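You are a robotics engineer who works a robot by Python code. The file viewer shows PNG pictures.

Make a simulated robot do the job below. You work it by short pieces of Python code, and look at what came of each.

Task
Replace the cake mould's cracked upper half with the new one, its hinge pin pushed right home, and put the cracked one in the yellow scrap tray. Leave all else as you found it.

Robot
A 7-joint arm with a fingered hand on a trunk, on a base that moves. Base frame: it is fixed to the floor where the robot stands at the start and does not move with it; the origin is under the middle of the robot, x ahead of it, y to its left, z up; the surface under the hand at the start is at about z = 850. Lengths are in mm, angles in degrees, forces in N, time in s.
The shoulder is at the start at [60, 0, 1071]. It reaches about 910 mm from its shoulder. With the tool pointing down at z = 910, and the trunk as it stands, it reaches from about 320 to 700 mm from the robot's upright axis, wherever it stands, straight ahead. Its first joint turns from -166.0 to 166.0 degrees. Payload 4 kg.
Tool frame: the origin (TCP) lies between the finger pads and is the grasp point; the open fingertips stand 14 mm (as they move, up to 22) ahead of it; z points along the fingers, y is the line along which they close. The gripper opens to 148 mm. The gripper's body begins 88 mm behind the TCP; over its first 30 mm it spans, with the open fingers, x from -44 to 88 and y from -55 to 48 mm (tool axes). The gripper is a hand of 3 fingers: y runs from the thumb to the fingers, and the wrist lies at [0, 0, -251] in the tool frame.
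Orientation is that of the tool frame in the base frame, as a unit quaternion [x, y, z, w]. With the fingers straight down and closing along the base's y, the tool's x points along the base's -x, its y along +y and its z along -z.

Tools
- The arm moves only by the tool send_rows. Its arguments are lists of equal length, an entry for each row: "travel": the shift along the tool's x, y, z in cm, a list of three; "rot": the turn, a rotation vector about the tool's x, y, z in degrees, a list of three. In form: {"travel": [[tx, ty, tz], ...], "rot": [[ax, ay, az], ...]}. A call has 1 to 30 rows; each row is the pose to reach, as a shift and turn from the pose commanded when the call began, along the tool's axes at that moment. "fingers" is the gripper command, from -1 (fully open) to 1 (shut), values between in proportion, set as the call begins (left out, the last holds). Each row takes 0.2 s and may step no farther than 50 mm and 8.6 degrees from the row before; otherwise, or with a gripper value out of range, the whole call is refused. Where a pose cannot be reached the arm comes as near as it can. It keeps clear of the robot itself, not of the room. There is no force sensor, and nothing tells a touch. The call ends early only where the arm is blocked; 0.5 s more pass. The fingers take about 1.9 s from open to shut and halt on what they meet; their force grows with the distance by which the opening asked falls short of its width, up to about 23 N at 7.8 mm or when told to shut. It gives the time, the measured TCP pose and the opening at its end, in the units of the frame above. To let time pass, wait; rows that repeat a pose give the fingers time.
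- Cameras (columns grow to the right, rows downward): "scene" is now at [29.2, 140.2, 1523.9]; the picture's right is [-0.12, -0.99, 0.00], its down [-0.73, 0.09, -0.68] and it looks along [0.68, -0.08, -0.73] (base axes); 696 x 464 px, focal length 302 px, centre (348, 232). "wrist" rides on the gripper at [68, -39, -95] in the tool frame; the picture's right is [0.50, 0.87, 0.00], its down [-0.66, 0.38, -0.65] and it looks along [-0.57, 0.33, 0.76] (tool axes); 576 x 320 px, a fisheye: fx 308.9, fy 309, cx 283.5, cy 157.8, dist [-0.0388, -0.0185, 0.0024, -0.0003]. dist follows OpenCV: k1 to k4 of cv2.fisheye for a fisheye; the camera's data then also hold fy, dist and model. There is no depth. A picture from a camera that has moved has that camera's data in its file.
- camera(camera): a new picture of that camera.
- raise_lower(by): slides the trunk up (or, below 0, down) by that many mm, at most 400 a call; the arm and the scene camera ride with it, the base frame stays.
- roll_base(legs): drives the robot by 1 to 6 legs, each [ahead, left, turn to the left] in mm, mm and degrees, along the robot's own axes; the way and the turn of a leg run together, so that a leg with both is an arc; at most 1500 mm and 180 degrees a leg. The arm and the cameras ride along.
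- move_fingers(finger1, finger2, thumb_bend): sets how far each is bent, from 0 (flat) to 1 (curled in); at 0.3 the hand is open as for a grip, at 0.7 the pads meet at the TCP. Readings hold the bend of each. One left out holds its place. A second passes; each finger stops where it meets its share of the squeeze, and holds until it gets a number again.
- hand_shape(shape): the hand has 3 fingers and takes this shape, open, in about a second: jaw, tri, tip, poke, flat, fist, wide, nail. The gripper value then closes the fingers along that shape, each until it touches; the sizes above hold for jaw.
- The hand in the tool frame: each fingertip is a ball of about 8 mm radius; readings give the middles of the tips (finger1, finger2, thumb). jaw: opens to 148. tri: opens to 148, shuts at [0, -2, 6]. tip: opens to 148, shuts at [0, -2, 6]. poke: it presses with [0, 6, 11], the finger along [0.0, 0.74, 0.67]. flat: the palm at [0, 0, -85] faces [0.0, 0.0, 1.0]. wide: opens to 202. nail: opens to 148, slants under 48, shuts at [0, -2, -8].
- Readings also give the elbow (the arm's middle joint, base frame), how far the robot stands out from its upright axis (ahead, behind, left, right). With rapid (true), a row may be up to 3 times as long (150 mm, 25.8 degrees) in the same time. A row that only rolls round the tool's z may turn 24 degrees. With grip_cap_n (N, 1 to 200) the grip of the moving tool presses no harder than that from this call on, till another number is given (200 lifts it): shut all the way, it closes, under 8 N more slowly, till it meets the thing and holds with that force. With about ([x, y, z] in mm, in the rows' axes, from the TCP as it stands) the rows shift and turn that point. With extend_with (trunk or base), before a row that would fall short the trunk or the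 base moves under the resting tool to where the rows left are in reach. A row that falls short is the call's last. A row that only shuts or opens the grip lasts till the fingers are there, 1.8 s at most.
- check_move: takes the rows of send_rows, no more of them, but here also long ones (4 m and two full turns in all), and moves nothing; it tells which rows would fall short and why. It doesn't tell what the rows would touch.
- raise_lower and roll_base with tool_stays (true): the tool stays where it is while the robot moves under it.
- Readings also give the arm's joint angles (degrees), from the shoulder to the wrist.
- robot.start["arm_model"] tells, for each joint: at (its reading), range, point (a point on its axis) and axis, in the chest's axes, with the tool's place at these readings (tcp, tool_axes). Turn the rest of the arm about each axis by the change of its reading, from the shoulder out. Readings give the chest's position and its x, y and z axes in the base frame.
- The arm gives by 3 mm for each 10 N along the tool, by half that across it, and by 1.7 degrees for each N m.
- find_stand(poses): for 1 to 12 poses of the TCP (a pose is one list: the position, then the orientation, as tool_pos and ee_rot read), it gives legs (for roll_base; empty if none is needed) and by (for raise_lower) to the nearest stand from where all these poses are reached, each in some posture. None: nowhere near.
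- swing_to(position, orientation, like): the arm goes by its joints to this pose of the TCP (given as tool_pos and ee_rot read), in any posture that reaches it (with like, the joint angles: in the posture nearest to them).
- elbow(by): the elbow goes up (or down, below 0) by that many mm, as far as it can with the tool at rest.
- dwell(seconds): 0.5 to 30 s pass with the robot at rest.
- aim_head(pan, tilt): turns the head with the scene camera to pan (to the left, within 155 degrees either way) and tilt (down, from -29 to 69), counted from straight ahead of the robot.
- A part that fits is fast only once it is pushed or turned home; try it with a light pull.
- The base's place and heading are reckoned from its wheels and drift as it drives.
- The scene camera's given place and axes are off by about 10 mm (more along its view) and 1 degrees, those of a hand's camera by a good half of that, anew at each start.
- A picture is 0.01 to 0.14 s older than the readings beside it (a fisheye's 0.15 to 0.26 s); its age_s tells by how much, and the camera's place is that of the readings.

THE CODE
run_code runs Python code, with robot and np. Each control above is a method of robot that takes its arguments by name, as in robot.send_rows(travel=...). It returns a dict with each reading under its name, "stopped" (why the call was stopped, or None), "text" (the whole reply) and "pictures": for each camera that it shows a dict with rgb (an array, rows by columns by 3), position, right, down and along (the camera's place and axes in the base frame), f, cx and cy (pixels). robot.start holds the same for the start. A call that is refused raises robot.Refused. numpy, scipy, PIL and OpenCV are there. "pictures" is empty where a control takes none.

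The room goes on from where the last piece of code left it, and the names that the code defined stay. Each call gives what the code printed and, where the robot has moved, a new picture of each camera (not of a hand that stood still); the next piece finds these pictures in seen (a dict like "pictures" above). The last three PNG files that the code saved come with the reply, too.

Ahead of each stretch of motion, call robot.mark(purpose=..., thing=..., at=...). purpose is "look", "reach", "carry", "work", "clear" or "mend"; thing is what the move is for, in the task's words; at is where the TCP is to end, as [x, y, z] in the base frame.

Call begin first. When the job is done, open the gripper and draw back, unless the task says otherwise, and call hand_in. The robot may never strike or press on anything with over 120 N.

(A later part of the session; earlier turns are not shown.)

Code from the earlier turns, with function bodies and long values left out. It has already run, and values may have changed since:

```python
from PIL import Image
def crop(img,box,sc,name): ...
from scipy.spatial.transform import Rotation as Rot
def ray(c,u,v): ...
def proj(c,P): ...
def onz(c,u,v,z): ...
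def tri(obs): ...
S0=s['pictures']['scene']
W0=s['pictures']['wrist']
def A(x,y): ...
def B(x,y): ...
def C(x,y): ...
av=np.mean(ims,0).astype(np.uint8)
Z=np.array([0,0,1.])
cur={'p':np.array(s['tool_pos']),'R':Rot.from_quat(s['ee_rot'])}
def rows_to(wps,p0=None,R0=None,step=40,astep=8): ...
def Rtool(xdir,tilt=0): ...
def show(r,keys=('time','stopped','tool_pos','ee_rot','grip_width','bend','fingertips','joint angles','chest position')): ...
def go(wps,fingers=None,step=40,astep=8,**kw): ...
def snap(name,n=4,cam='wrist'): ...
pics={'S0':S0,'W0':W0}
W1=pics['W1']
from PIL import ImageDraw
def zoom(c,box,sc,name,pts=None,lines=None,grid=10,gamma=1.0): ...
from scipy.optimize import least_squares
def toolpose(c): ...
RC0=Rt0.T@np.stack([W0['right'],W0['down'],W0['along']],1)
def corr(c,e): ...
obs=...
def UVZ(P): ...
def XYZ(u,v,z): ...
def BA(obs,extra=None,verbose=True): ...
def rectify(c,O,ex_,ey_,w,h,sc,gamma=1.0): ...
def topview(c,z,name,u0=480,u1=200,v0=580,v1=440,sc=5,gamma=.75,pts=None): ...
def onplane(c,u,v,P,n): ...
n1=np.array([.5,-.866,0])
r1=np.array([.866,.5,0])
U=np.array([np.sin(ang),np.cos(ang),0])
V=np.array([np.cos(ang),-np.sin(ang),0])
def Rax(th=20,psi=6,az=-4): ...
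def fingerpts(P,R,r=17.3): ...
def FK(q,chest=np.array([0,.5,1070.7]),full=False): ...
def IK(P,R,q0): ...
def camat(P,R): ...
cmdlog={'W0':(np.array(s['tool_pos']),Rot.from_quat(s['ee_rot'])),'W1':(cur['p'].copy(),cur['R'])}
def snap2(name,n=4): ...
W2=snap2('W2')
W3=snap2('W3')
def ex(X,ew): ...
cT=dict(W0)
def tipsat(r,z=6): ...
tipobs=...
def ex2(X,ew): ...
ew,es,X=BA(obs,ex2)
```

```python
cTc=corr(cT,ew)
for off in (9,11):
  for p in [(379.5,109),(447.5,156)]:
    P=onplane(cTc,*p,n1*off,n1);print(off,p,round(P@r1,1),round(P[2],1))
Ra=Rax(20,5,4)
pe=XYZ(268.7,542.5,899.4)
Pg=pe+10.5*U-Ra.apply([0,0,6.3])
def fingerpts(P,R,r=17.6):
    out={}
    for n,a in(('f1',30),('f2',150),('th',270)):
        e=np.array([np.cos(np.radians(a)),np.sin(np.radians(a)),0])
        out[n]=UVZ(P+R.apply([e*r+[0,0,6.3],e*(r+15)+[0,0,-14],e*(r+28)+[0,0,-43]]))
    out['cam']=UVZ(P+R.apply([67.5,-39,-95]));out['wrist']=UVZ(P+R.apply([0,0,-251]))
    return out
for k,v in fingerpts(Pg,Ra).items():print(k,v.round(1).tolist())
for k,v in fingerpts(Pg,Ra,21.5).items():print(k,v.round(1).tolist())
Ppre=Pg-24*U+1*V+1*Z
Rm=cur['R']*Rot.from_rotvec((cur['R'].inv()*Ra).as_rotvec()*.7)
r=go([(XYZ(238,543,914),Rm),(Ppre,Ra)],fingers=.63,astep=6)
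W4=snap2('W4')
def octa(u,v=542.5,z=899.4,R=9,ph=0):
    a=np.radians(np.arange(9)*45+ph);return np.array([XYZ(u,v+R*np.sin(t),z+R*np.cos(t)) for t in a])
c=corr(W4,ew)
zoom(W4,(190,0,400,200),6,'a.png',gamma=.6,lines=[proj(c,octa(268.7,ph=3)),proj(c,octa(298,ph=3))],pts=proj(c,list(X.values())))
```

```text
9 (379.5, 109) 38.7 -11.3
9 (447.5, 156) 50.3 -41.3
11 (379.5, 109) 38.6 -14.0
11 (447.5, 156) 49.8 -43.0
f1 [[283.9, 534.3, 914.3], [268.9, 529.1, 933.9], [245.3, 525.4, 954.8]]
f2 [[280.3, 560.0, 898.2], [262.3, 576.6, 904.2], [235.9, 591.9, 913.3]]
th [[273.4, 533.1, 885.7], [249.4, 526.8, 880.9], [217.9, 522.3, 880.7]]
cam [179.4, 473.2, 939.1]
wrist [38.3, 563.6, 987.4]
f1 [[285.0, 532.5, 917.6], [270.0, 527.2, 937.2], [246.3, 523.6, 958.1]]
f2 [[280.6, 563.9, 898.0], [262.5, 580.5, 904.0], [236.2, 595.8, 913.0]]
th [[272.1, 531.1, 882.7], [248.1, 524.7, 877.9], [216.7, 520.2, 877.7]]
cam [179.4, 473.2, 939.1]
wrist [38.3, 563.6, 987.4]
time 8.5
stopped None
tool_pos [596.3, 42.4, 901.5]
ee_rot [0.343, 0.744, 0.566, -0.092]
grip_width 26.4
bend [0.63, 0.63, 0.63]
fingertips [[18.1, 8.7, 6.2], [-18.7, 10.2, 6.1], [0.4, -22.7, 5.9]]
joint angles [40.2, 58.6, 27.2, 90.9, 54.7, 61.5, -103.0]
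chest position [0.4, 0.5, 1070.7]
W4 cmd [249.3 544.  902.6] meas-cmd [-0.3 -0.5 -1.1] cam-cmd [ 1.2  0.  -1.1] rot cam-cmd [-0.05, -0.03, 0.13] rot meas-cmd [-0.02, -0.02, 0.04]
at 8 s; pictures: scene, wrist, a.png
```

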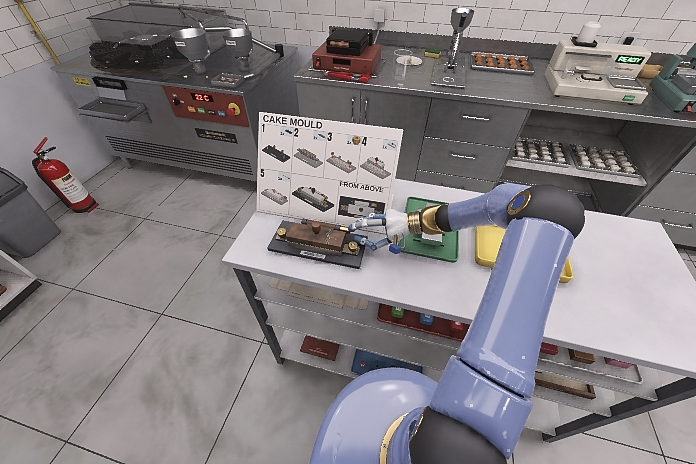

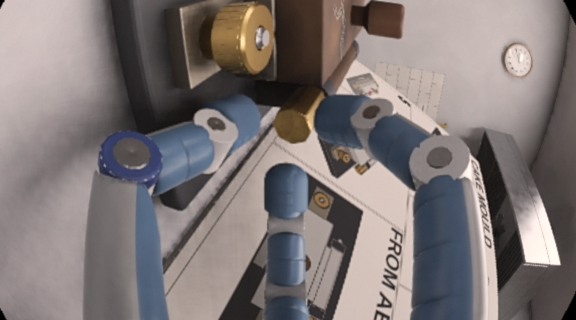

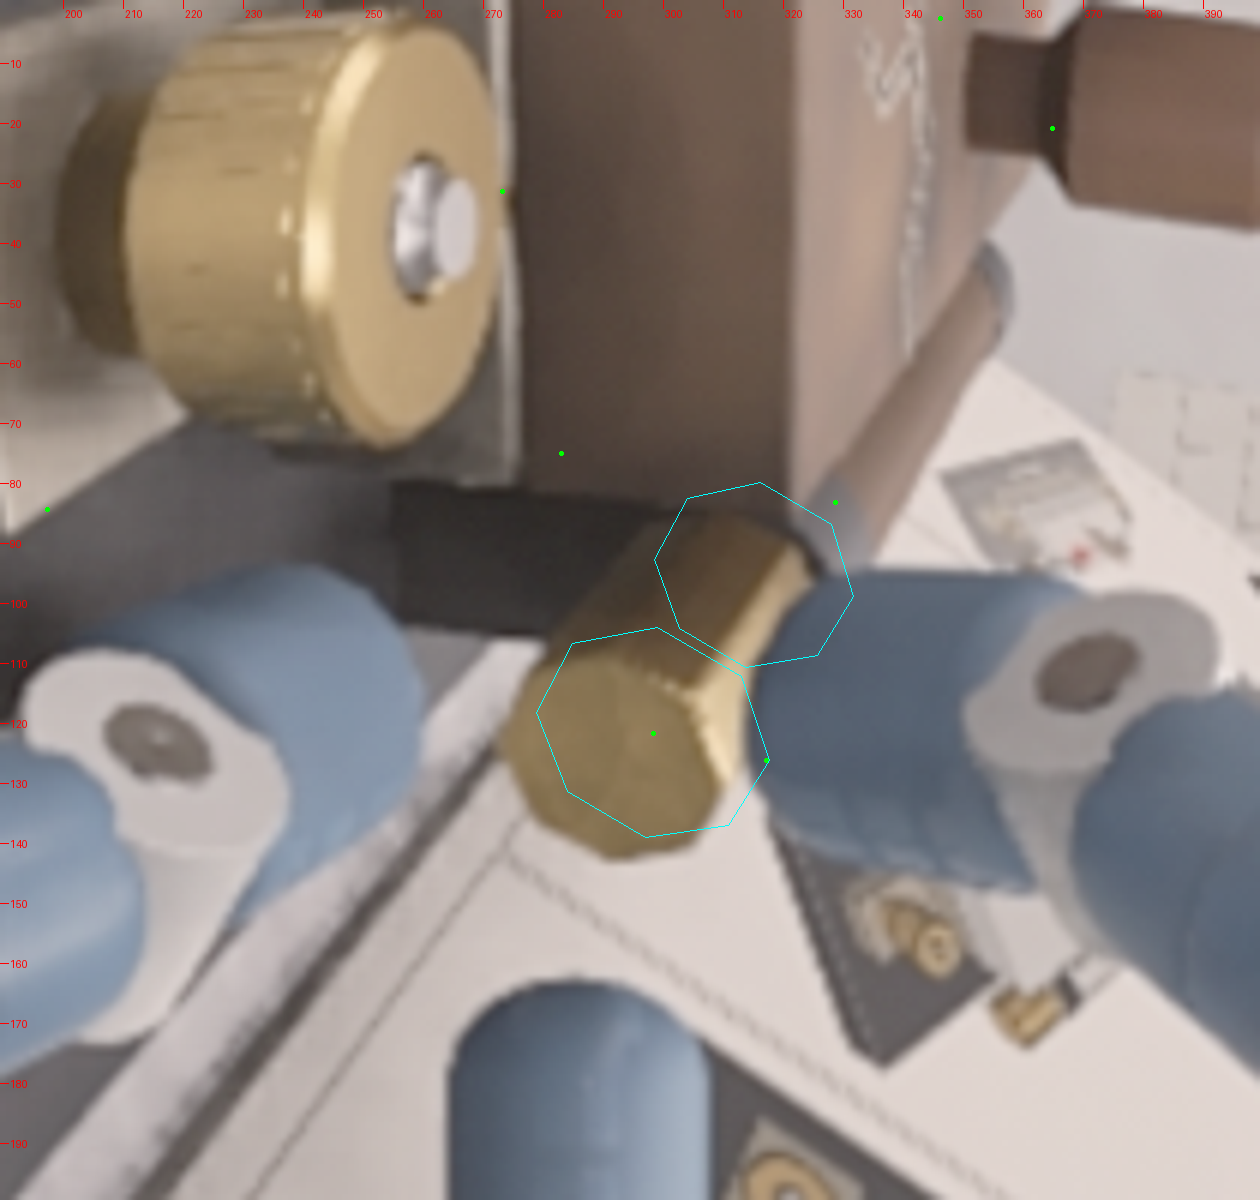

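```python
obs['studR'].update(W4=(265.3,37.5));obs['lidBR'].update(W4=(321.7,85.8));obs['lidBRb'].update(W4=(276.3,80.5));obs['pinend'].update(W4=(292,125.3));obs['tabB'].update(W4=(190.8,89))
def BA(obs,extra=None,verbose=True,sp=.7,sr=.12):
    names=list(obs);cams=sorted({k for o in obs.values() for k in o if k[0]=='W'})
    X0=np.array([tri([(pics[k],*p) for k,p in obs[n].items()])[0] for n in names])
    def unpack(x):
        ew=x[:6];es=x[6:12];ec=x[12:12+6*len(cams)].reshape(-1,6);X=x[12+6*len(cams):].reshape(-1,3)
        return ew,es,ec,X
    def f(x):
        ew,es,ec,X=unpack(x)
        cc={k:corr(pics[k],ew+ec[i]) for i,k in enumerate(cams)}
        r=[ew[:3]/4,ew[3:]/.5,es[:3]/7,es[3:]/.7,(ec[:,:3]/sp).ravel(),(ec[:,3:]/sr).ravel()]
        for n,P in zip(names,X):
            for k,p in obs[n].items():
                c=cc[k] if k in cc else corr(pics[k],es)
                r.append((proj(c,P)[0]-p)/.5)
        if extra: r.append(extra(dict(zip(names,X)),ew))
        return np.concatenate(r)
    res=least_squares(f,np.r_[np.zeros(12+6*len(cams)),X0.ravel()],loss='soft_l1',f_scale=2)
    ew,es,ec,X=unpack(res.x)
    cov=np.linalg.inv(res.jac.T@res.jac);sd=np.sqrt(np.diag(cov))
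    global EC;EC=dict(zip(cams,ec))
    if verbose:
        print('cost',res.cost,'ew',np.round(ew,2).tolist(),'sd',np.round(sd[:6],2).tolist());print('es',np.round(es,2).tolist())
        for k in cams:print(k,'world shift',UVZ(corr(pics[k],ew+EC[k])['position']-corr(pics[k],ew)['position']),EC[k][3:].round(2).tolist())
        for n,P in zip(names,X):
            print(n,UVZ(P),{k:(proj(corr(pics[k],ew+ec[cams.index(k)] if k in cams else es),P)[0]-p).round(1).tolist() for k,p in obs[n].items()})
    return ew,es,dict(zip(names,X))
ew_,es_,X_=BA(obs,ex)
ew,es,X=BA(obs,ex2)
```

```text
cost 29.538863775227956 ew [-2.41, 0.36, -4.07, 0.05, 0.53, -0.18] sd [2.17, 1.11, 2.26, 0.2, 0.27, 0.29]
es [0.68, 0.62, 3.72, -0.41, 0.34, 0.15]
W0 world shift [ 0.  -0.   0.2] [-0.04, 0.02, 0.0]
W1 world shift [-0.6 -1.   0. ] [-0.02, 0.04, 0.25]
W2 world shift [0.3 0.7 0.2] [-0.0, -0.01, -0.22]
W3 world shift [-0.1  0.8 -1.3] [0.04, -0.07, -0.05]
W4 world shift [ 0.1 -0.3  0.7] [0.03, 0.04, 0.02]
lidBR [276.3 525.4 909.9] {'W1': [-0.3, -0.1], 'W0': [-0.1, 0.7], 'S0': [-0.0, 0.2], 'W2': [-0.0, 0.3], 'W3': [0.6, -0.8], 'W4': [-0.1, 0.5]}
lidFR [276.4 470.2 910. ] {'W1': [0.0, 0.3], 'W0': [-0.3, 0.0], 'S0': [0.1, -0.0], 'W3': [-0.1, -0.1]}
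lidFL [429.1 470.7 910.1] {'W1': [-0.0, -0.3], 'W0': [0.1, -0.2], 'S0': [-0.3, -0.1]}
lidBL [429.9 524.4 909.9] {'W1': [-0.2, 0.0], 'S0': [0.4, -0.3], 'W2': [0.4, 0.1]}
knob [353.3 503.5 943.6] {'W1': [0.0, -0.2], 'W0': [0.3, 0.2], 'S0': [-0.1, -0.4]}
studR [249.2 497.4 896. ] {'W1': [0.5, -0.1], 'W0': [-0.1, -0.1], 'S0': [0.1, -0.1], 'W2': [-0.2, -0.0], 'W3': [-0.2, 0.4], 'W4': [0.0, -0.3]}
studL [455.4 497.8 896. ] {'W1': [-0.1, 0.2], 'S0': [0.3, 0.4]}
tabB [232.1 512.2 873.9] {'W1': [0.3, 0.7], 'W0': [0.1, -0.3], 'W2': [0.1, -0.2], 'W3': [-0.0, 0.2], 'W4': [-0.0, 0.2]}
tabF [232.  482.4 874. ] {'W1': [-0.1, 0.4], 'W0': [0.6, 0.1], 'W2': [-0.3, -0.7]}
pinend [267.1 542.4 898.9] {'W1': [0.2, -0.2], 'W0': [-0.5, -0.1], 'S0': [-0.4, 0.4], 'W2': [0.0, 0.4], 'W4': [-0.1, 0.0]}
crack [316.1 493.9 910.1] {'W1': [-0.4, 0.3], 'W2': [0.2, -0.6]}
lidBRb [277.8 525.5 888. ] {'W1': [0.1, -0.8], 'W2': [-0.8, -0.1], 'W3': [0.1, 0.0], 'W4': [0.3, -0.6]}
pintop [266.8 543.  907.8] {'W1': [0.2, -0.2], 'W2': [0.4, 0.7], 'W3': [-0.6, 0.1]}
cost 49.51911509573351 ew [-3.11, 0.0, 0.87, 0.05, 0.55, -0.35] sd [0.6, 0.46, 0.49, 0.18, 0.21, 0.17]
es [-0.36, 0.55, 9.66, -0.44, 0.31, 0.03]
W0 world shift [ 0.5 -0.   0.6] [-0.17, 0.07, -0.0]
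W1 world shift [-0.4 -0.2  0.1] [-0.03, -0.03, 0.21]
W2 world shift [ 0.1  1.3 -0. ] [0.01, -0.04, -0.25]
W3 world shift [-0.4  0.6 -1.7] [0.08, -0.07, -0.05]
W4 world shift [ 0.1 -1.2  0.7] [0.07, 0.05, 0.02]
lidBR [278.3 526.2 908. ] {'W1': [-0.3, -0.2], 'W0': [-0.0, 0.6], 'S0': [-0.1, 0.2], 'W2': [-0.1, 0.2], 'W3': [0.5, -0.9], 'W4': [-0.1, 0.4]}
lidFR [278.3 471.6 908.1] {'W1': [-0.0, 0.3], 'W0': [-0.5, 0.1], 'S0': [0.0, -0.1], 'W3': [-0.0, -0.2]}
lidFL [429.9 471.4 908.2] {'W1': [-0.0, -0.1], 'W0': [-0.0, -0.4], 'S0': [-0.2, -0.0]}
lidBL [430.7 524.7 908. ] {'W1': [-0.3, 0.0], 'S0': [0.5, -0.2], 'W2': [0.4, 0.2]}
knob [354.4 504.1 941.5] {'W1': [0.0, -0.1], 'W0': [0.2, 0.0], 'S0': [-0.0, -0.4]}
studR [251.4 498.6 894.4] {'W1': [0.4, -0.2], 'W0': [-0.1, -0.0], 'S0': [-0.0, -0.2], 'W2': [-0.2, -0.1], 'W3': [-0.2, 0.4], 'W4': [0.0, -0.4]}
studL [455.9 498.3 894.3] {'W1': [-0.2, 0.3], 'S0': [0.4, 0.4]}
tabB [234.5 513.3 872.6] {'W1': [0.3, 0.8], 'W0': [0.3, -0.0], 'W2': [0.1, -0.2], 'W3': [-0.0, 0.2], 'W4': [-0.1, 0.2]}
tabF [234.3 483.8 872.6] {'W1': [-0.1, 0.3], 'W0': [0.7, 0.4], 'W2': [-0.2, -0.7]}
pinend [269.2 543.  897.2] {'W1': [0.2, -0.2], 'W0': [-0.3, -0.2], 'S0': [-0.5, 0.4], 'W2': [0.0, 0.4], 'W4': [-0.0, 0.1]}
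crack [317.6 494.9 908.2] {'W1': [-0.4, 0.3], 'W2': [0.2, -0.5]}
lidBRb [279.8 526.3 886.5] {'W1': [0.1, -0.9], 'W2': [-0.8, -0.2], 'W3': [0.1, -0.0], 'W4': [0.4, -0.6]}
pintop [268.9 543.6 906. ] {'W1': [0.2, -0.2], 'W2': [0.4, 0.7], 'W3': [-0.6, 0.1]}
at 8 s; pictures: none, as the robot has not moved
```

```python
raw={k:dict(v) for k,v in pics.items()}
cpos=np.array([67.6,-38.7,-94.6])
def rebase(k,w):
    c=raw[k];Pc,Rc=cmdlog[k];pm,Rk=toolpose(c);Rk=Rot.from_matrix(Rk);Rm=Rot.from_quat(c['read']['ee_rot'])
    pk=c['position']-Rk.apply(cpos)
    P=w[0]*Pc+w[1]*pm+w[2]*pk
    R=Rc*Rot.from_rotvec(w[1]*(Rc.inv()*Rm).as_rotvec()+w[2]*(Rc.inv()*Rk).as_rotvec())
    d=dict(c);d['position']=P+R.apply(cpos);d['right'],d['down'],d['along']=(R.as_matrix()@RC0).T;d['P']=P;d['R']=R
    return d
import io,contextlib
for w in[(1,0,0),(0,1,0),(0,0,1),(.34,.33,.33)]:
    for k in cmdlog:pics[k]=rebase(k,w)
    print(w)
    b=io.StringIO()
    with contextlib.redirect_stdout(b): e_=BA(obs,ex2,sp=.4,sr=.1)
    L=b.getvalue().split('\n');print('\n'.join(l[:70] for l in L if l.startswith(('cost','W','pinend','lidBR '))))
```

```text
(1, 0, 0)
cost 54.85475404943427 ew [-3.47, -0.42, 0.84, -0.13, 0.69, -0.25] sd 
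W0 world shift [0.2 0.1 0.3] [-0.22, 0.03, 0.01]
W1 world shift [-0.7 -0.5 -0.1] [0.06, 0.11, 0.18]
W2 world shift [0.4 0.9 0.1] [-0.06, -0.12, -0.17]
W3 world shift [-0.3  0.3 -0.6] [0.05, -0.07, -0.05]
W4 world shift [ 0.4 -0.7  0.2] [0.1, 0.04, 0.01]
lidBR [278.8 526.5 908.7] {'W1': [-0.3, -0.3], 'W0': [-0.1, 0.6], 'S0'
pinend [269.6 543.3 897.8] {'W1': [0.2, -0.4], 'W0': [-0.4, -0.1], 'S0
(0, 1, 0)
cost 54.22203365210352 ew [-2.94, -0.14, 0.64, 0.09, 0.48, -0.35] sd [
W0 world shift [0.2 0.  0.3] [-0.34, 0.09, -0.01]
W1 world shift [0.  0.3 0. ] [-0.01, -0.13, 0.16]
W2 world shift [-0.1  0.3 -0.2] [0.08, -0.02, -0.14]
W3 world shift [-0.4 -0.3 -0.9] [0.15, -0.04, -0.06]
W4 world shift [ 0.3 -0.3  0.7] [0.06, 0.09, 0.02]
lidBR [277.6 525.7 908.6] {'W1': [-0.5, -0.2], 'W0': [-0.0, 0.6], 'S0'
pinend [268.6 542.5 897.7] {'W1': [0.1, -0.3], 'W0': [-0.2, -0.1], 'S0
(0, 0, 1)
cost 60.17528809795018 ew [-3.1, -0.27, 0.63, -0.03, 0.54, -0.37] sd [
W0 world shift [0.2 0.  0.3] [-0.18, 0.06, -0.0]
W1 world shift [-0.3 -0.2 -0. ] [0.0, 0.02, 0.19]
W2 world shift [ 0.2  1.  -0.1] [-0.0, -0.09, -0.22]
W3 world shift [-0.4  0.6 -1.3] [0.09, -0.12, -0.06]
W4 world shift [ 0.3 -0.8  0.7] [0.09, 0.09, 0.03]
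lidBR [277.9 526.2 908.4] {'W1': [-0.3, -0.2], 'W0': [-0.0, 0.5], 'S0'
pinend [268.9 542.9 897.6] {'W1': [0.3, -0.3], 'W0': [-0.2, -0.2], 'S0
(0.34, 0.33, 0.33)
cost 53.40112872277748 ew [-3.18, -0.3, 0.69, -0.04, 0.57, -0.33] sd [
W0 world shift [0.2 0.  0.3] [-0.24, 0.06, 0.0]
W1 world shift [-0.3 -0.1 -0. ] [0.02, 0.01, 0.18]
W2 world shift [ 0.1  0.7 -0.1] [0.0, -0.08, -0.18]
W3 world shift [-0.3  0.2 -0.9] [0.1, -0.08, -0.06]
W4 world shift [ 0.3 -0.6  0.6] [0.08, 0.08, 0.02]
lidBR [278.1 526.1 908.6] {'W1': [-0.4, -0.2], 'W0': [-0.1, 0.6], 'S0'
pinend [269.  542.9 897.7] {'W1': [0.2, -0.3], 'W0': [-0.3, -0.1], 'S0
at 8 s; pictures: none, as the robot has not moved
```

```python
ew,es,X=BA(obs,ex2,verbose=False,sp=.5,sr=.12)
def snap2(name,n=4):
    c=snap(name,n);cmdlog[name]=(cur['p'].copy(),cur['R']);raw[name]=dict(c)
    p,R=toolpose(c);pc=c['position']-R@cpos
    print(name,'cmd',UVZ(cur['p']),'meas-cmd',UVZ(p-cur['p']),'cam-cmd',UVZ(pc-cur['p']),'rot cam-cmd',UVZ((Rot.from_matrix(R)*cur['R'].inv()).as_rotvec(degrees=True)).round(2).tolist(),'rot meas-cmd',UVZ((Rot.from_quat(c['read']['ee_rot'])*cur['R'].inv()).as_rotvec(degrees=True)).round(2).tolist())
    pics[name]=rebase(name,(.34,.33,.33));return pics[name]
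pe=XYZ(269,543.2,897.5)
Pg=pe+10*U-Ra.apply([0,0,6.3])
robot.mark(purpose='reach',thing='hinge pin',at=Pg.tolist())
r=go([(Pg-12*U+.7*V,Ra),(Pg+.4*V,Ra)],step=7)
W5=snap2('W5')
c=corr(W5,ew)
zoom(W5,(190,20,400,220),6,'a.png',gamma=.6,lines=[proj(c,octa(269,543,897.6,ph=3)),proj(c,octa(298,543,897.6,ph=3))],pts=proj(c,list(X.values())))
```

```text
time 9.7
stopped None
tool_pos [602.8, 62.7, 900.5]
ee_rot [0.344, 0.745, 0.564, -0.092]
grip_width 26.4
bend [0.63, 0.63, 0.63]
fingertips [[18.1, 8.7, 6.2], [-18.7, 10.2, 6.1], [0.2, -20.9, 5.9]]
joint angles [38.2, 59.0, 28.1, 90.8, 55.7, 59.1, -102.6]
chest position [0.2, 0.3, 1070.8]
W5 cmd [273.1 544.1 899.7] meas-cmd [-2.8 -1.7  0.8] cam-cmd [-1.1 -1.6  0.2] rot cam-cmd [-0.02, -0.3, 0.07] rot meas-cmd [0.02, -0.3, 0.01]
at 10 s; pictures: scene, wrist, a.png
```

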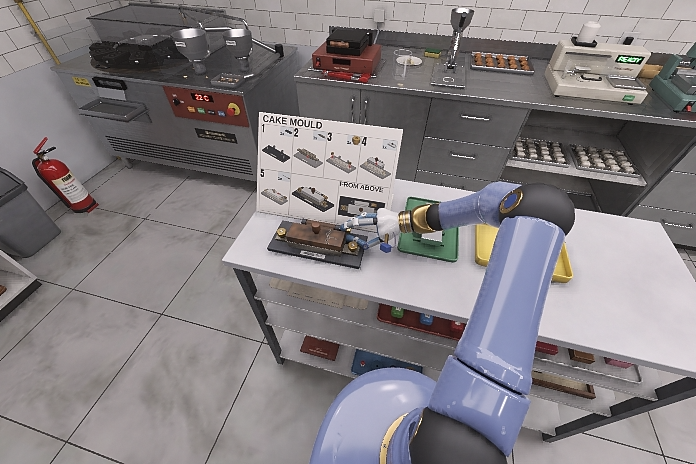

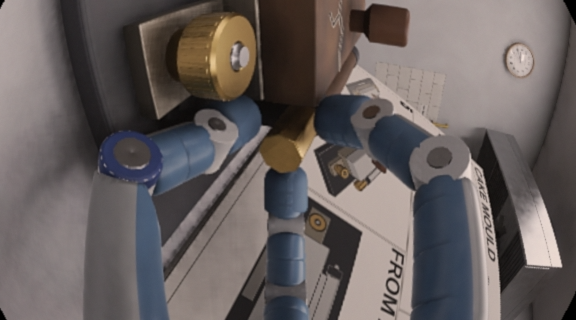

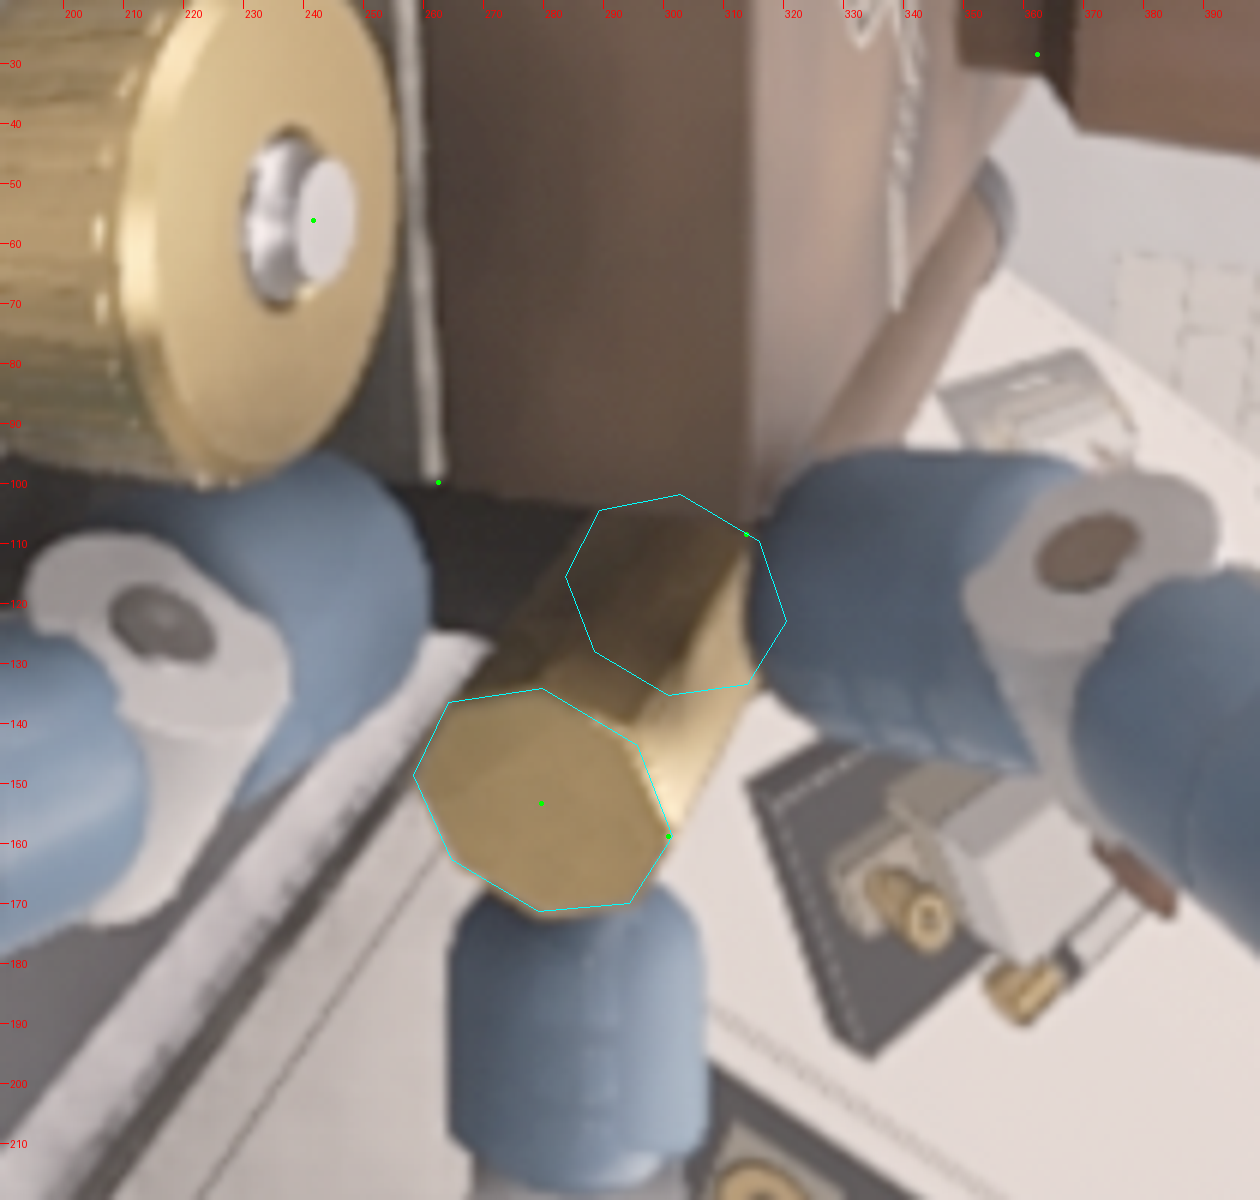

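```python
r=go([(Pg+.4*V,Ra)],fingers=1)
W6=snap2('W6')
c=corr(W6,ew)
zoom(W6,(190,20,400,220),6,'a.png',gamma=.6,lines=[proj(c,octa(269,543,897.6,ph=3)),proj(c,octa(298,543,897.6,ph=3))],pts=proj(c,list(X.values())))
print(UVZ(W6['P']+W6['R'].apply(r['fingertips'])))
```

```text
time 10.9
stopped None
tool_pos [603.9, 64.1, 900.2]
ee_rot [0.341, 0.745, 0.566, -0.092]
grip_width 16.2
bend [0.66, 0.67, 0.66]
fingertips [[12.8, 8.8, 4.9], [-12.9, 7.4, 4.0], [-0.2, -14.9, 4.7]]
joint angles [38.4, 59.3, 28.3, 90.9, 55.9, 59.1, -103.0]
chest position [0.3, 0.5, 1070.7]
W6 cmd [273.1 544.1 899.7] meas-cmd [-1.1 -1.1  0.5] cam-cmd [-1.  -0.1 -0.3] rot cam-cmd [-0.0, 0.07, 0.05] rot meas-cmd [-0.16, -0.01, 0.25]
[[281.4 537.2 911.7]
 [277.1 558.2 897.4]
 [271.9 535.6 886.4]]
at 11 s; pictures: scene, wrist, a.png
```

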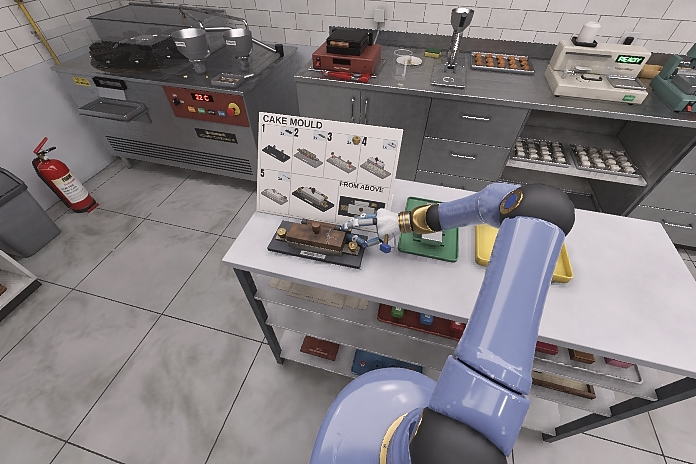

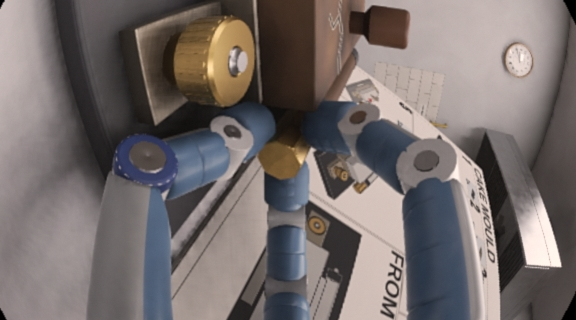

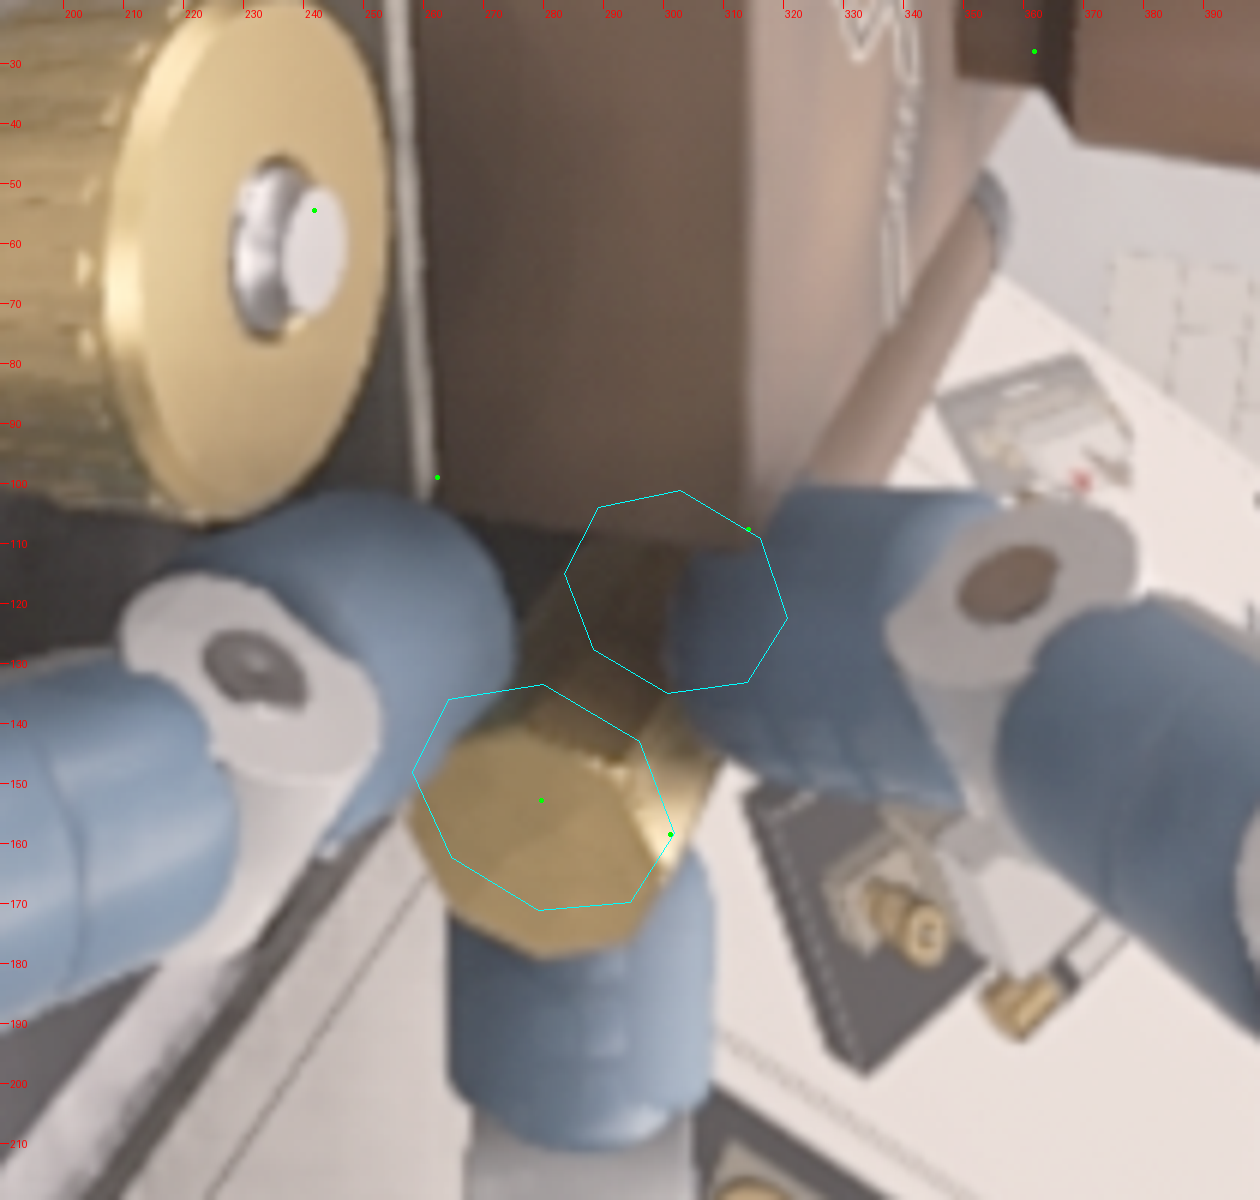

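```python
P0=cur['p'].copy()
robot.mark(purpose='work',thing='hinge pin',at=(P0-104*U).tolist())
r=go([(P0-9*U,Ra,3),(P0-40*U,Ra,6.5)])
W7=snap2('W7')
c=corr(W7,ew)
zoom(W7,(190,20,400,220),6,'a.png',gamma=.6,lines=[proj(c,octa(229,543,897.6,ph=3)),proj(c,octa(258,543,897.6,ph=3))],pts=proj(c,list(X.values())))
S7=snap('S7',4,'scene');zoom(S7,(265,195,405,275),9,'b.png')
```

```text
time 13.0
stopped None
tool_pos [591.2, 26.8, 900.9]
ee_rot [0.341, 0.745, 0.566, -0.092]
grip_width 16.2
bend [0.66, 0.67, 0.66]
fingertips [[12.2, 6.5, 5.3], [-12.9, 7.4, 4.0], [-0.2, -14.9, 4.7]]
joint angles [41.8, 59.0, 26.8, 90.7, 53.6, 62.9, -103.4]
chest position [0.3, 0.5, 1070.7]
W7 cmd [233.1 544.1 899.7] meas-cmd [-0.5  0.1  1.2] cam-cmd [-0.9  0.6 -0.8] rot cam-cmd [-0.12, 0.13, -0.05] rot meas-cmd [-0.16, -0.01, 0.25]
at 13 s; pictures: scene, wrist, a.png, b.png
```

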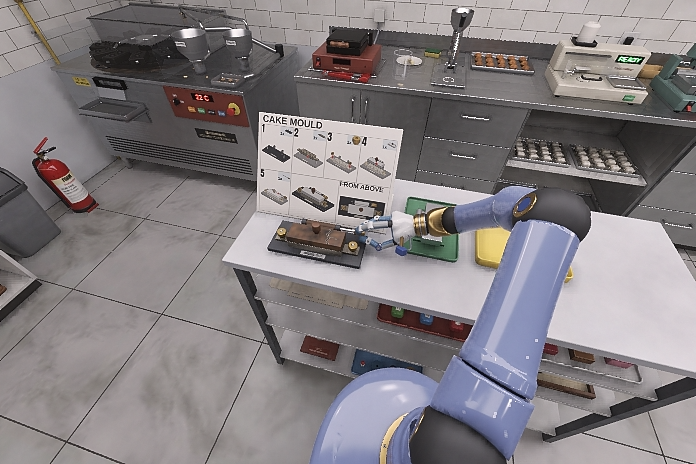

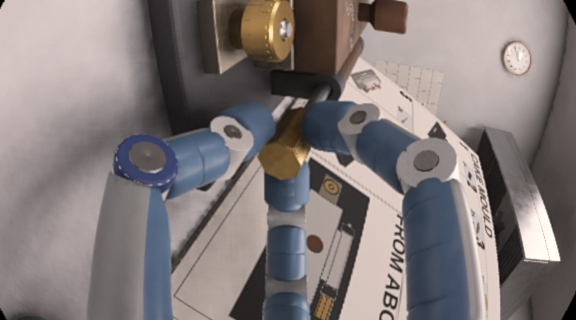

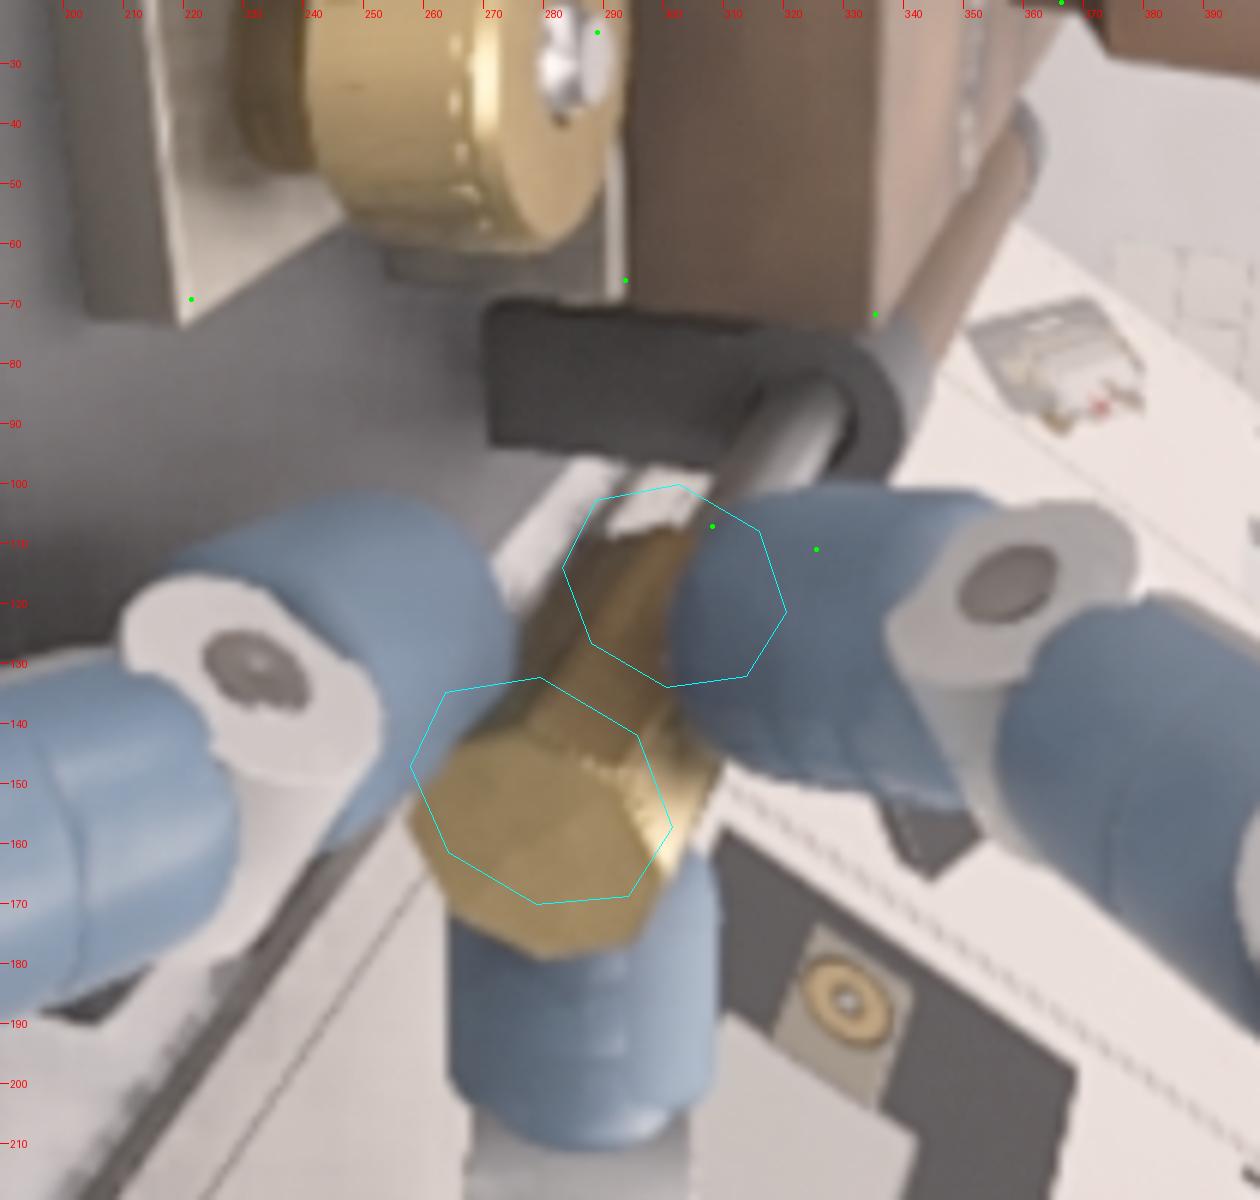

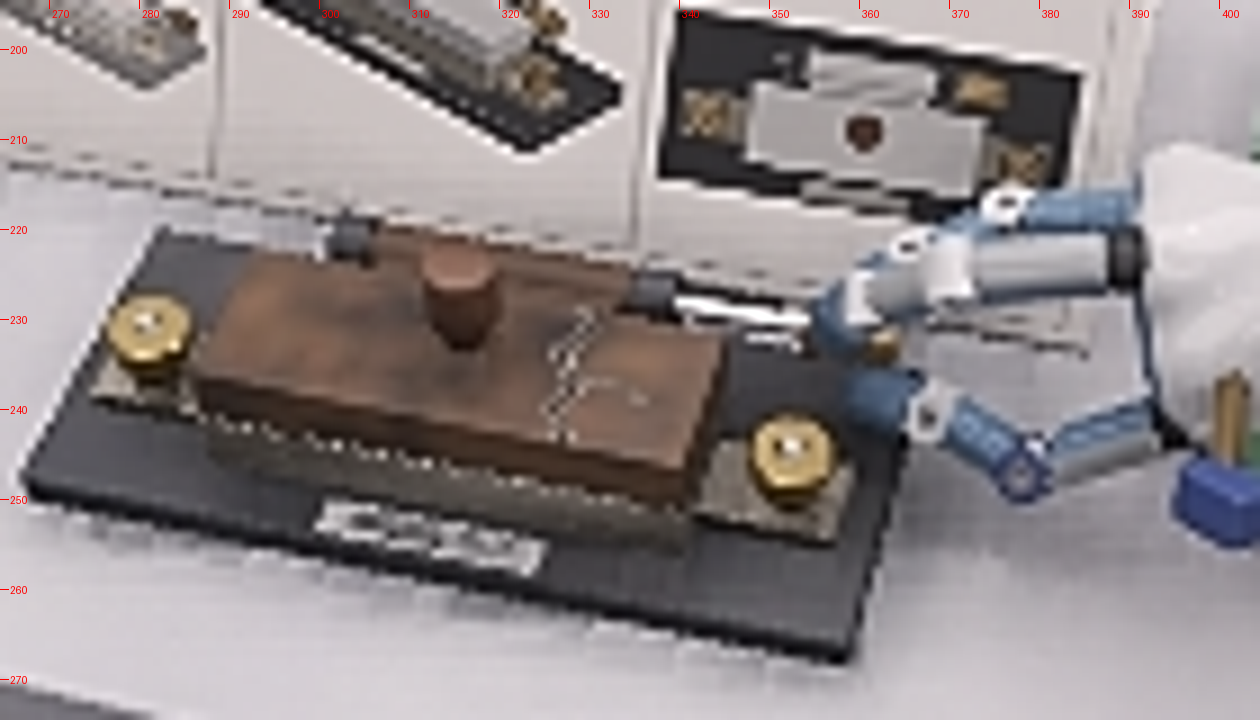

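```python
box=(260,215,370,275)
a=av[box[1]:box[3],box[0]:box[2]].astype(float);b=S7['rgb'][box[1]:box[3],box[0]:box[2]].astype(float)
d=np.clip(128+3*(b-a),0,255).astype(np.uint8)
Image.fromarray(d).resize((1100,600),Image.NEAREST).save('a.png')
print(S7['position'],S0['position'],S7['along'],S0['along'])
W7h=snap('tmp',16)
zoom(W7h,(290,60,360,120),18,'b.png',gamma=.5)
obs['studR'].update(W5=(243.8,56.2),W6=(241.8,61.2),W7=(288.7,29.3));obs['lidBR'].update(W5=(314.7,107.3),W6=(314.3,111.5),W7=(334.5,75.8));obs['lidBRb'].update(W5=(263.7,101),W6=(262,105.5),W7=(293.8,70.5));obs['pinend'].update(W5=(279.7,153.7));obs['tabB'].update(W7=(219.7,74.2))
ew,es,X=BA(obs,ex2,sp=.7,sr=.12)
```

```text
[  29.3  140.2 1523.9] [  29.2  140.2 1523.9] [ 0.7 -0.1 -0.7] [ 0.7 -0.1 -0.7]
cost 57.78429944884681 ew [-3.17, -0.06, 0.84, 0.07, 0.56, -0.29] sd [0.56, 0.46, 0.48, 0.18, 0.19, 0.16]
es [-0.17, 0.36, 9.97, -0.42, 0.33, 0.06]
W0 world shift [0.5 0.2 0.8] [-0.25, 0.03, 0.01]
W1 world shift [-0.6  0.  -0. ] [0.01, -0.03, 0.21]
W2 world shift [-0.   1.2 -0.1] [0.02, -0.05, -0.19]
W3 world shift [-0.6  0.5 -1.2] [0.05, -0.05, -0.06]
W4 world shift [-0.  -0.4  0.7] [0.02, 0.03, 0.02]
W5 world shift [-0.5  0.4 -0.3] [-0.02, 0.02, -0.02]
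W6 world shift [ 0.6 -1.  -0.2] [0.05, 0.0, 0.04]
W7 world shift [ 0.9 -1.   0. ] [0.07, 0.01, -0.02]
lidBR [278.  526.4 908.4] {'W1': [-0.5, 0.0], 'W0': [0.1, 0.6], 'S0': [-0.2, 0.2], 'W2': [0.0, 0.4], 'W3': [0.8, -0.9], 'W4': [-0.2, -0.2], 'W5': [0.0, 0.5], 'W6': [-0.3, 0.6], 'W7': [0.2, -0.5]}
lidFR [277.9 472.  908.5] {'W1': [-0.1, 0.3], 'W0': [-0.5, 0.1], 'S0': [0.0, -0.1], 'W3': [-0.0, -0.3]}
lidFL [429.4 471.9 908.6] {'W1': [-0.0, -0.1], 'W0': [-0.0, -0.4], 'S0': [-0.2, -0.0]}
lidBL [430.2 525.  908.4] {'W1': [-0.2, -0.0], 'S0': [0.4, -0.2], 'W2': [0.3, 0.3]}
knob [353.8 504.4 941.9] {'W1': [0.0, -0.1], 'W0': [0.2, 0.0], 'S0': [-0.0, -0.4]}
studR [250.9 498.9 895. ] {'W1': [0.4, -0.1], 'W0': [-0.1, 0.1], 'S0': [0.0, -0.3], 'W2': [-0.2, 0.1], 'W3': [-0.0, 0.5], 'W4': [0.3, -0.2], 'W5': [-0.3, 0.0], 'W6': [0.0, -0.1], 'W7': [-0.1, 0.0]}
studL [455.3 498.9 895. ] {'W1': [-0.1, 0.3], 'S0': [0.4, 0.4]}
tabB [234.1 513.6 872.9] {'W1': [0.2, 0.7], 'W0': [0.3, -0.0], 'W2': [0.0, -0.1], 'W3': [-0.3, 0.0], 'W4': [-0.3, 0.2], 'W7': [0.4, -0.0]}
tabF [233.9 484.1 872.9] {'W1': [-0.0, 0.3], 'W0': [0.6, 0.4], 'W2': [-0.3, -0.7]}
pinend [268.6 543.4 897.6] {'W1': [0.1, -0.5], 'W0': [-0.4, -0.2], 'S0': [-0.4, 0.4], 'W2': [-0.1, 0.2], 'W4': [-0.3, 0.1], 'W5': [0.5, -0.2]}
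crack [317.1 495.2 908.6] {'W1': [-0.4, 0.3], 'W2': [0.2, -0.5]}
lidBRb [278.7 526.7 887.3] {'W1': [0.3, -1.3], 'W2': [-0.8, -0.4], 'W3': [0.1, 0.3], 'W4': [0.6, 0.0], 'W5': [-0.1, -0.2], 'W6': [0.4, -0.7], 'W7': [-0.4, 0.2]}
pintop [268.5 543.8 906.4] {'W1': [0.2, -0.2], 'W2': [0.5, 0.7], 'W3': [-0.6, 0.1]}
at 13 s; pictures: a.png, b.png
```

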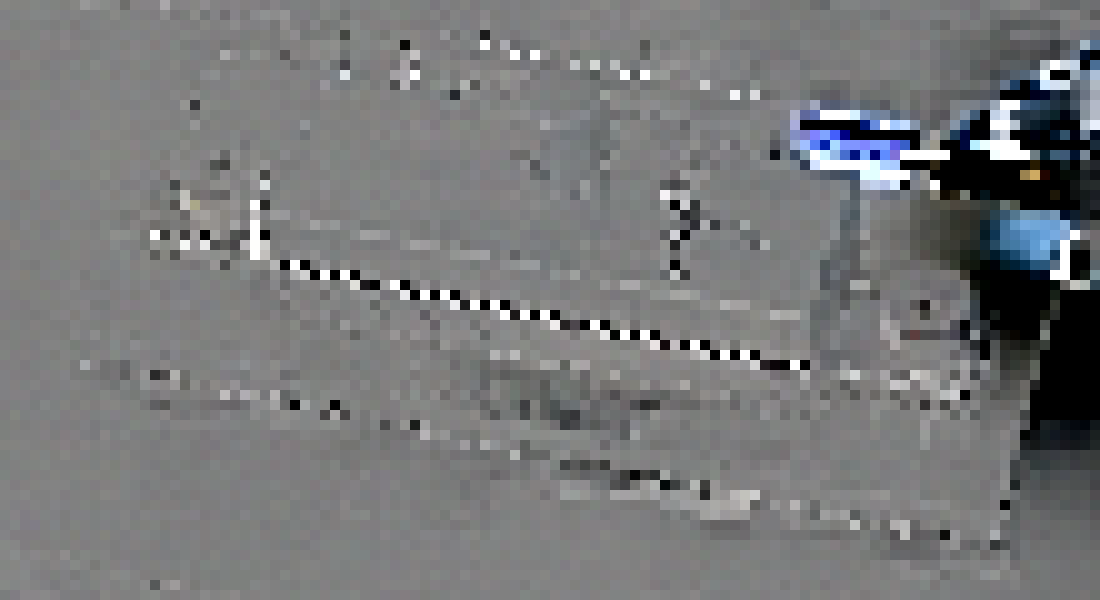

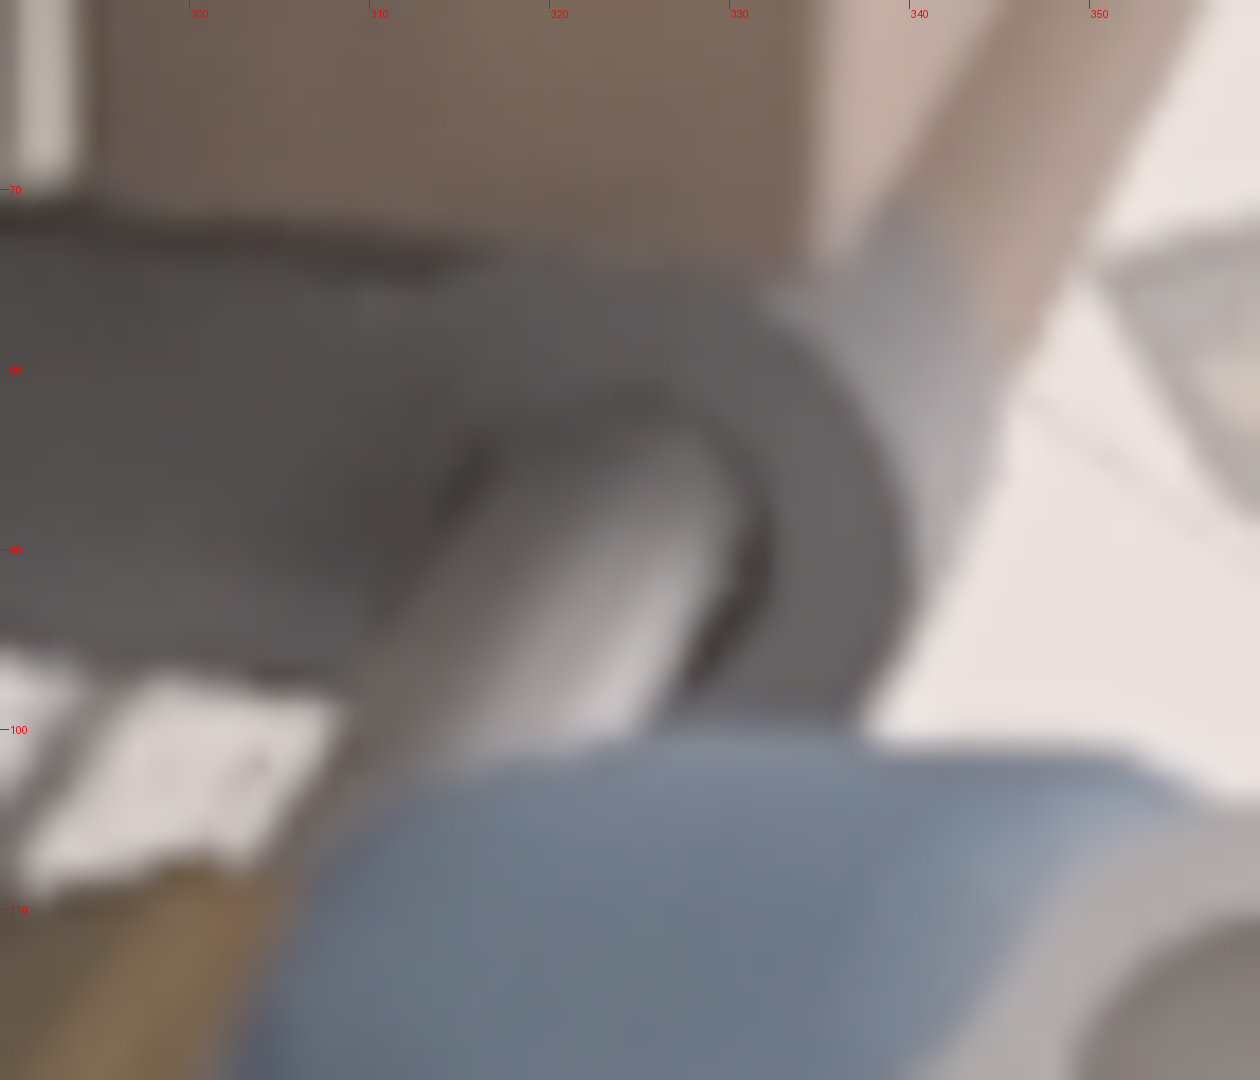

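```python
def cam(k):return corr(pics[k],ew+EC.get(k,0)) if k[0]=='W' else corr(pics[k],es)
print('post base',[UVZ(tri([(cam('W4'),*a),(cam('W7'),*b)])[0]) for a,b in[((254.5,80),(270,71)),((256,104),(271,93.5))]])
for k,p in[('W4',(254.5,80)),('W4',(256,104)),('W7',(270,71)),('W7',(271,93.5))]:print(UVZ(onplane(cam(k),*p,XYZ(298.8,0,0),U)))
print('tab bottom',UVZ(onplane(cam('W7'),204,72.5,XYZ(234.1,0,0),U)),UVZ(onplane(cam('W3'),232.5,16,XYZ(234.1,0,0),U)))
def sideview(c,u,name=None,v0=440,v1=580,z0=920,z1=840,sc=8,gamma=.6):
    im=Image.fromarray(rectify(c,XYZ(u,v0,z0),V,-Z,v1-v0,z0-z1,sc,gamma));d=ImageDraw.Draw(im)
    for v in range(int(np.ceil(v0/10))*10,int(v1),10):
        x=(v-v0)*sc;d.line([(x,0),(x,8)],fill=(255,0,0));d.text((x+2,8),str(v),fill=(255,0,0))
    for z in range(int(np.ceil(z1/5))*5,int(z0),5):
        y=(z0-z)*sc;d.line([(0,y),(8,y)],fill=(255,0,0));d.text((10,y-5),str(z),fill=(255,0,0))
    if name:im.save(name)
    return np.array(im)
Image.fromarray(np.vstack([sideview(cam(k),222,z0=880,z1=840) for k in('W3','W4','W7','W0')])).save('a.png')
topview(cam('W1'),864,'b.png',u0=400,u1=200,sc=6)
topview(cam('W0'),864,'c.png',u0=500,u1=200,sc=4)
```

```text
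post base [array([295.8, 534.9, 867.3]), array([293.5, 548.3, 868.2])]
[298.8 536.3 865.9]
[298.8 551.2 865.7]
[298.8 535.9 866. ]
[298.8 550.7 865.9]
tab bottom [234.1 513.2 865.5] [234.1 513.3 866.3]
at 13 s; pictures: a.png, b.png, c.png
```

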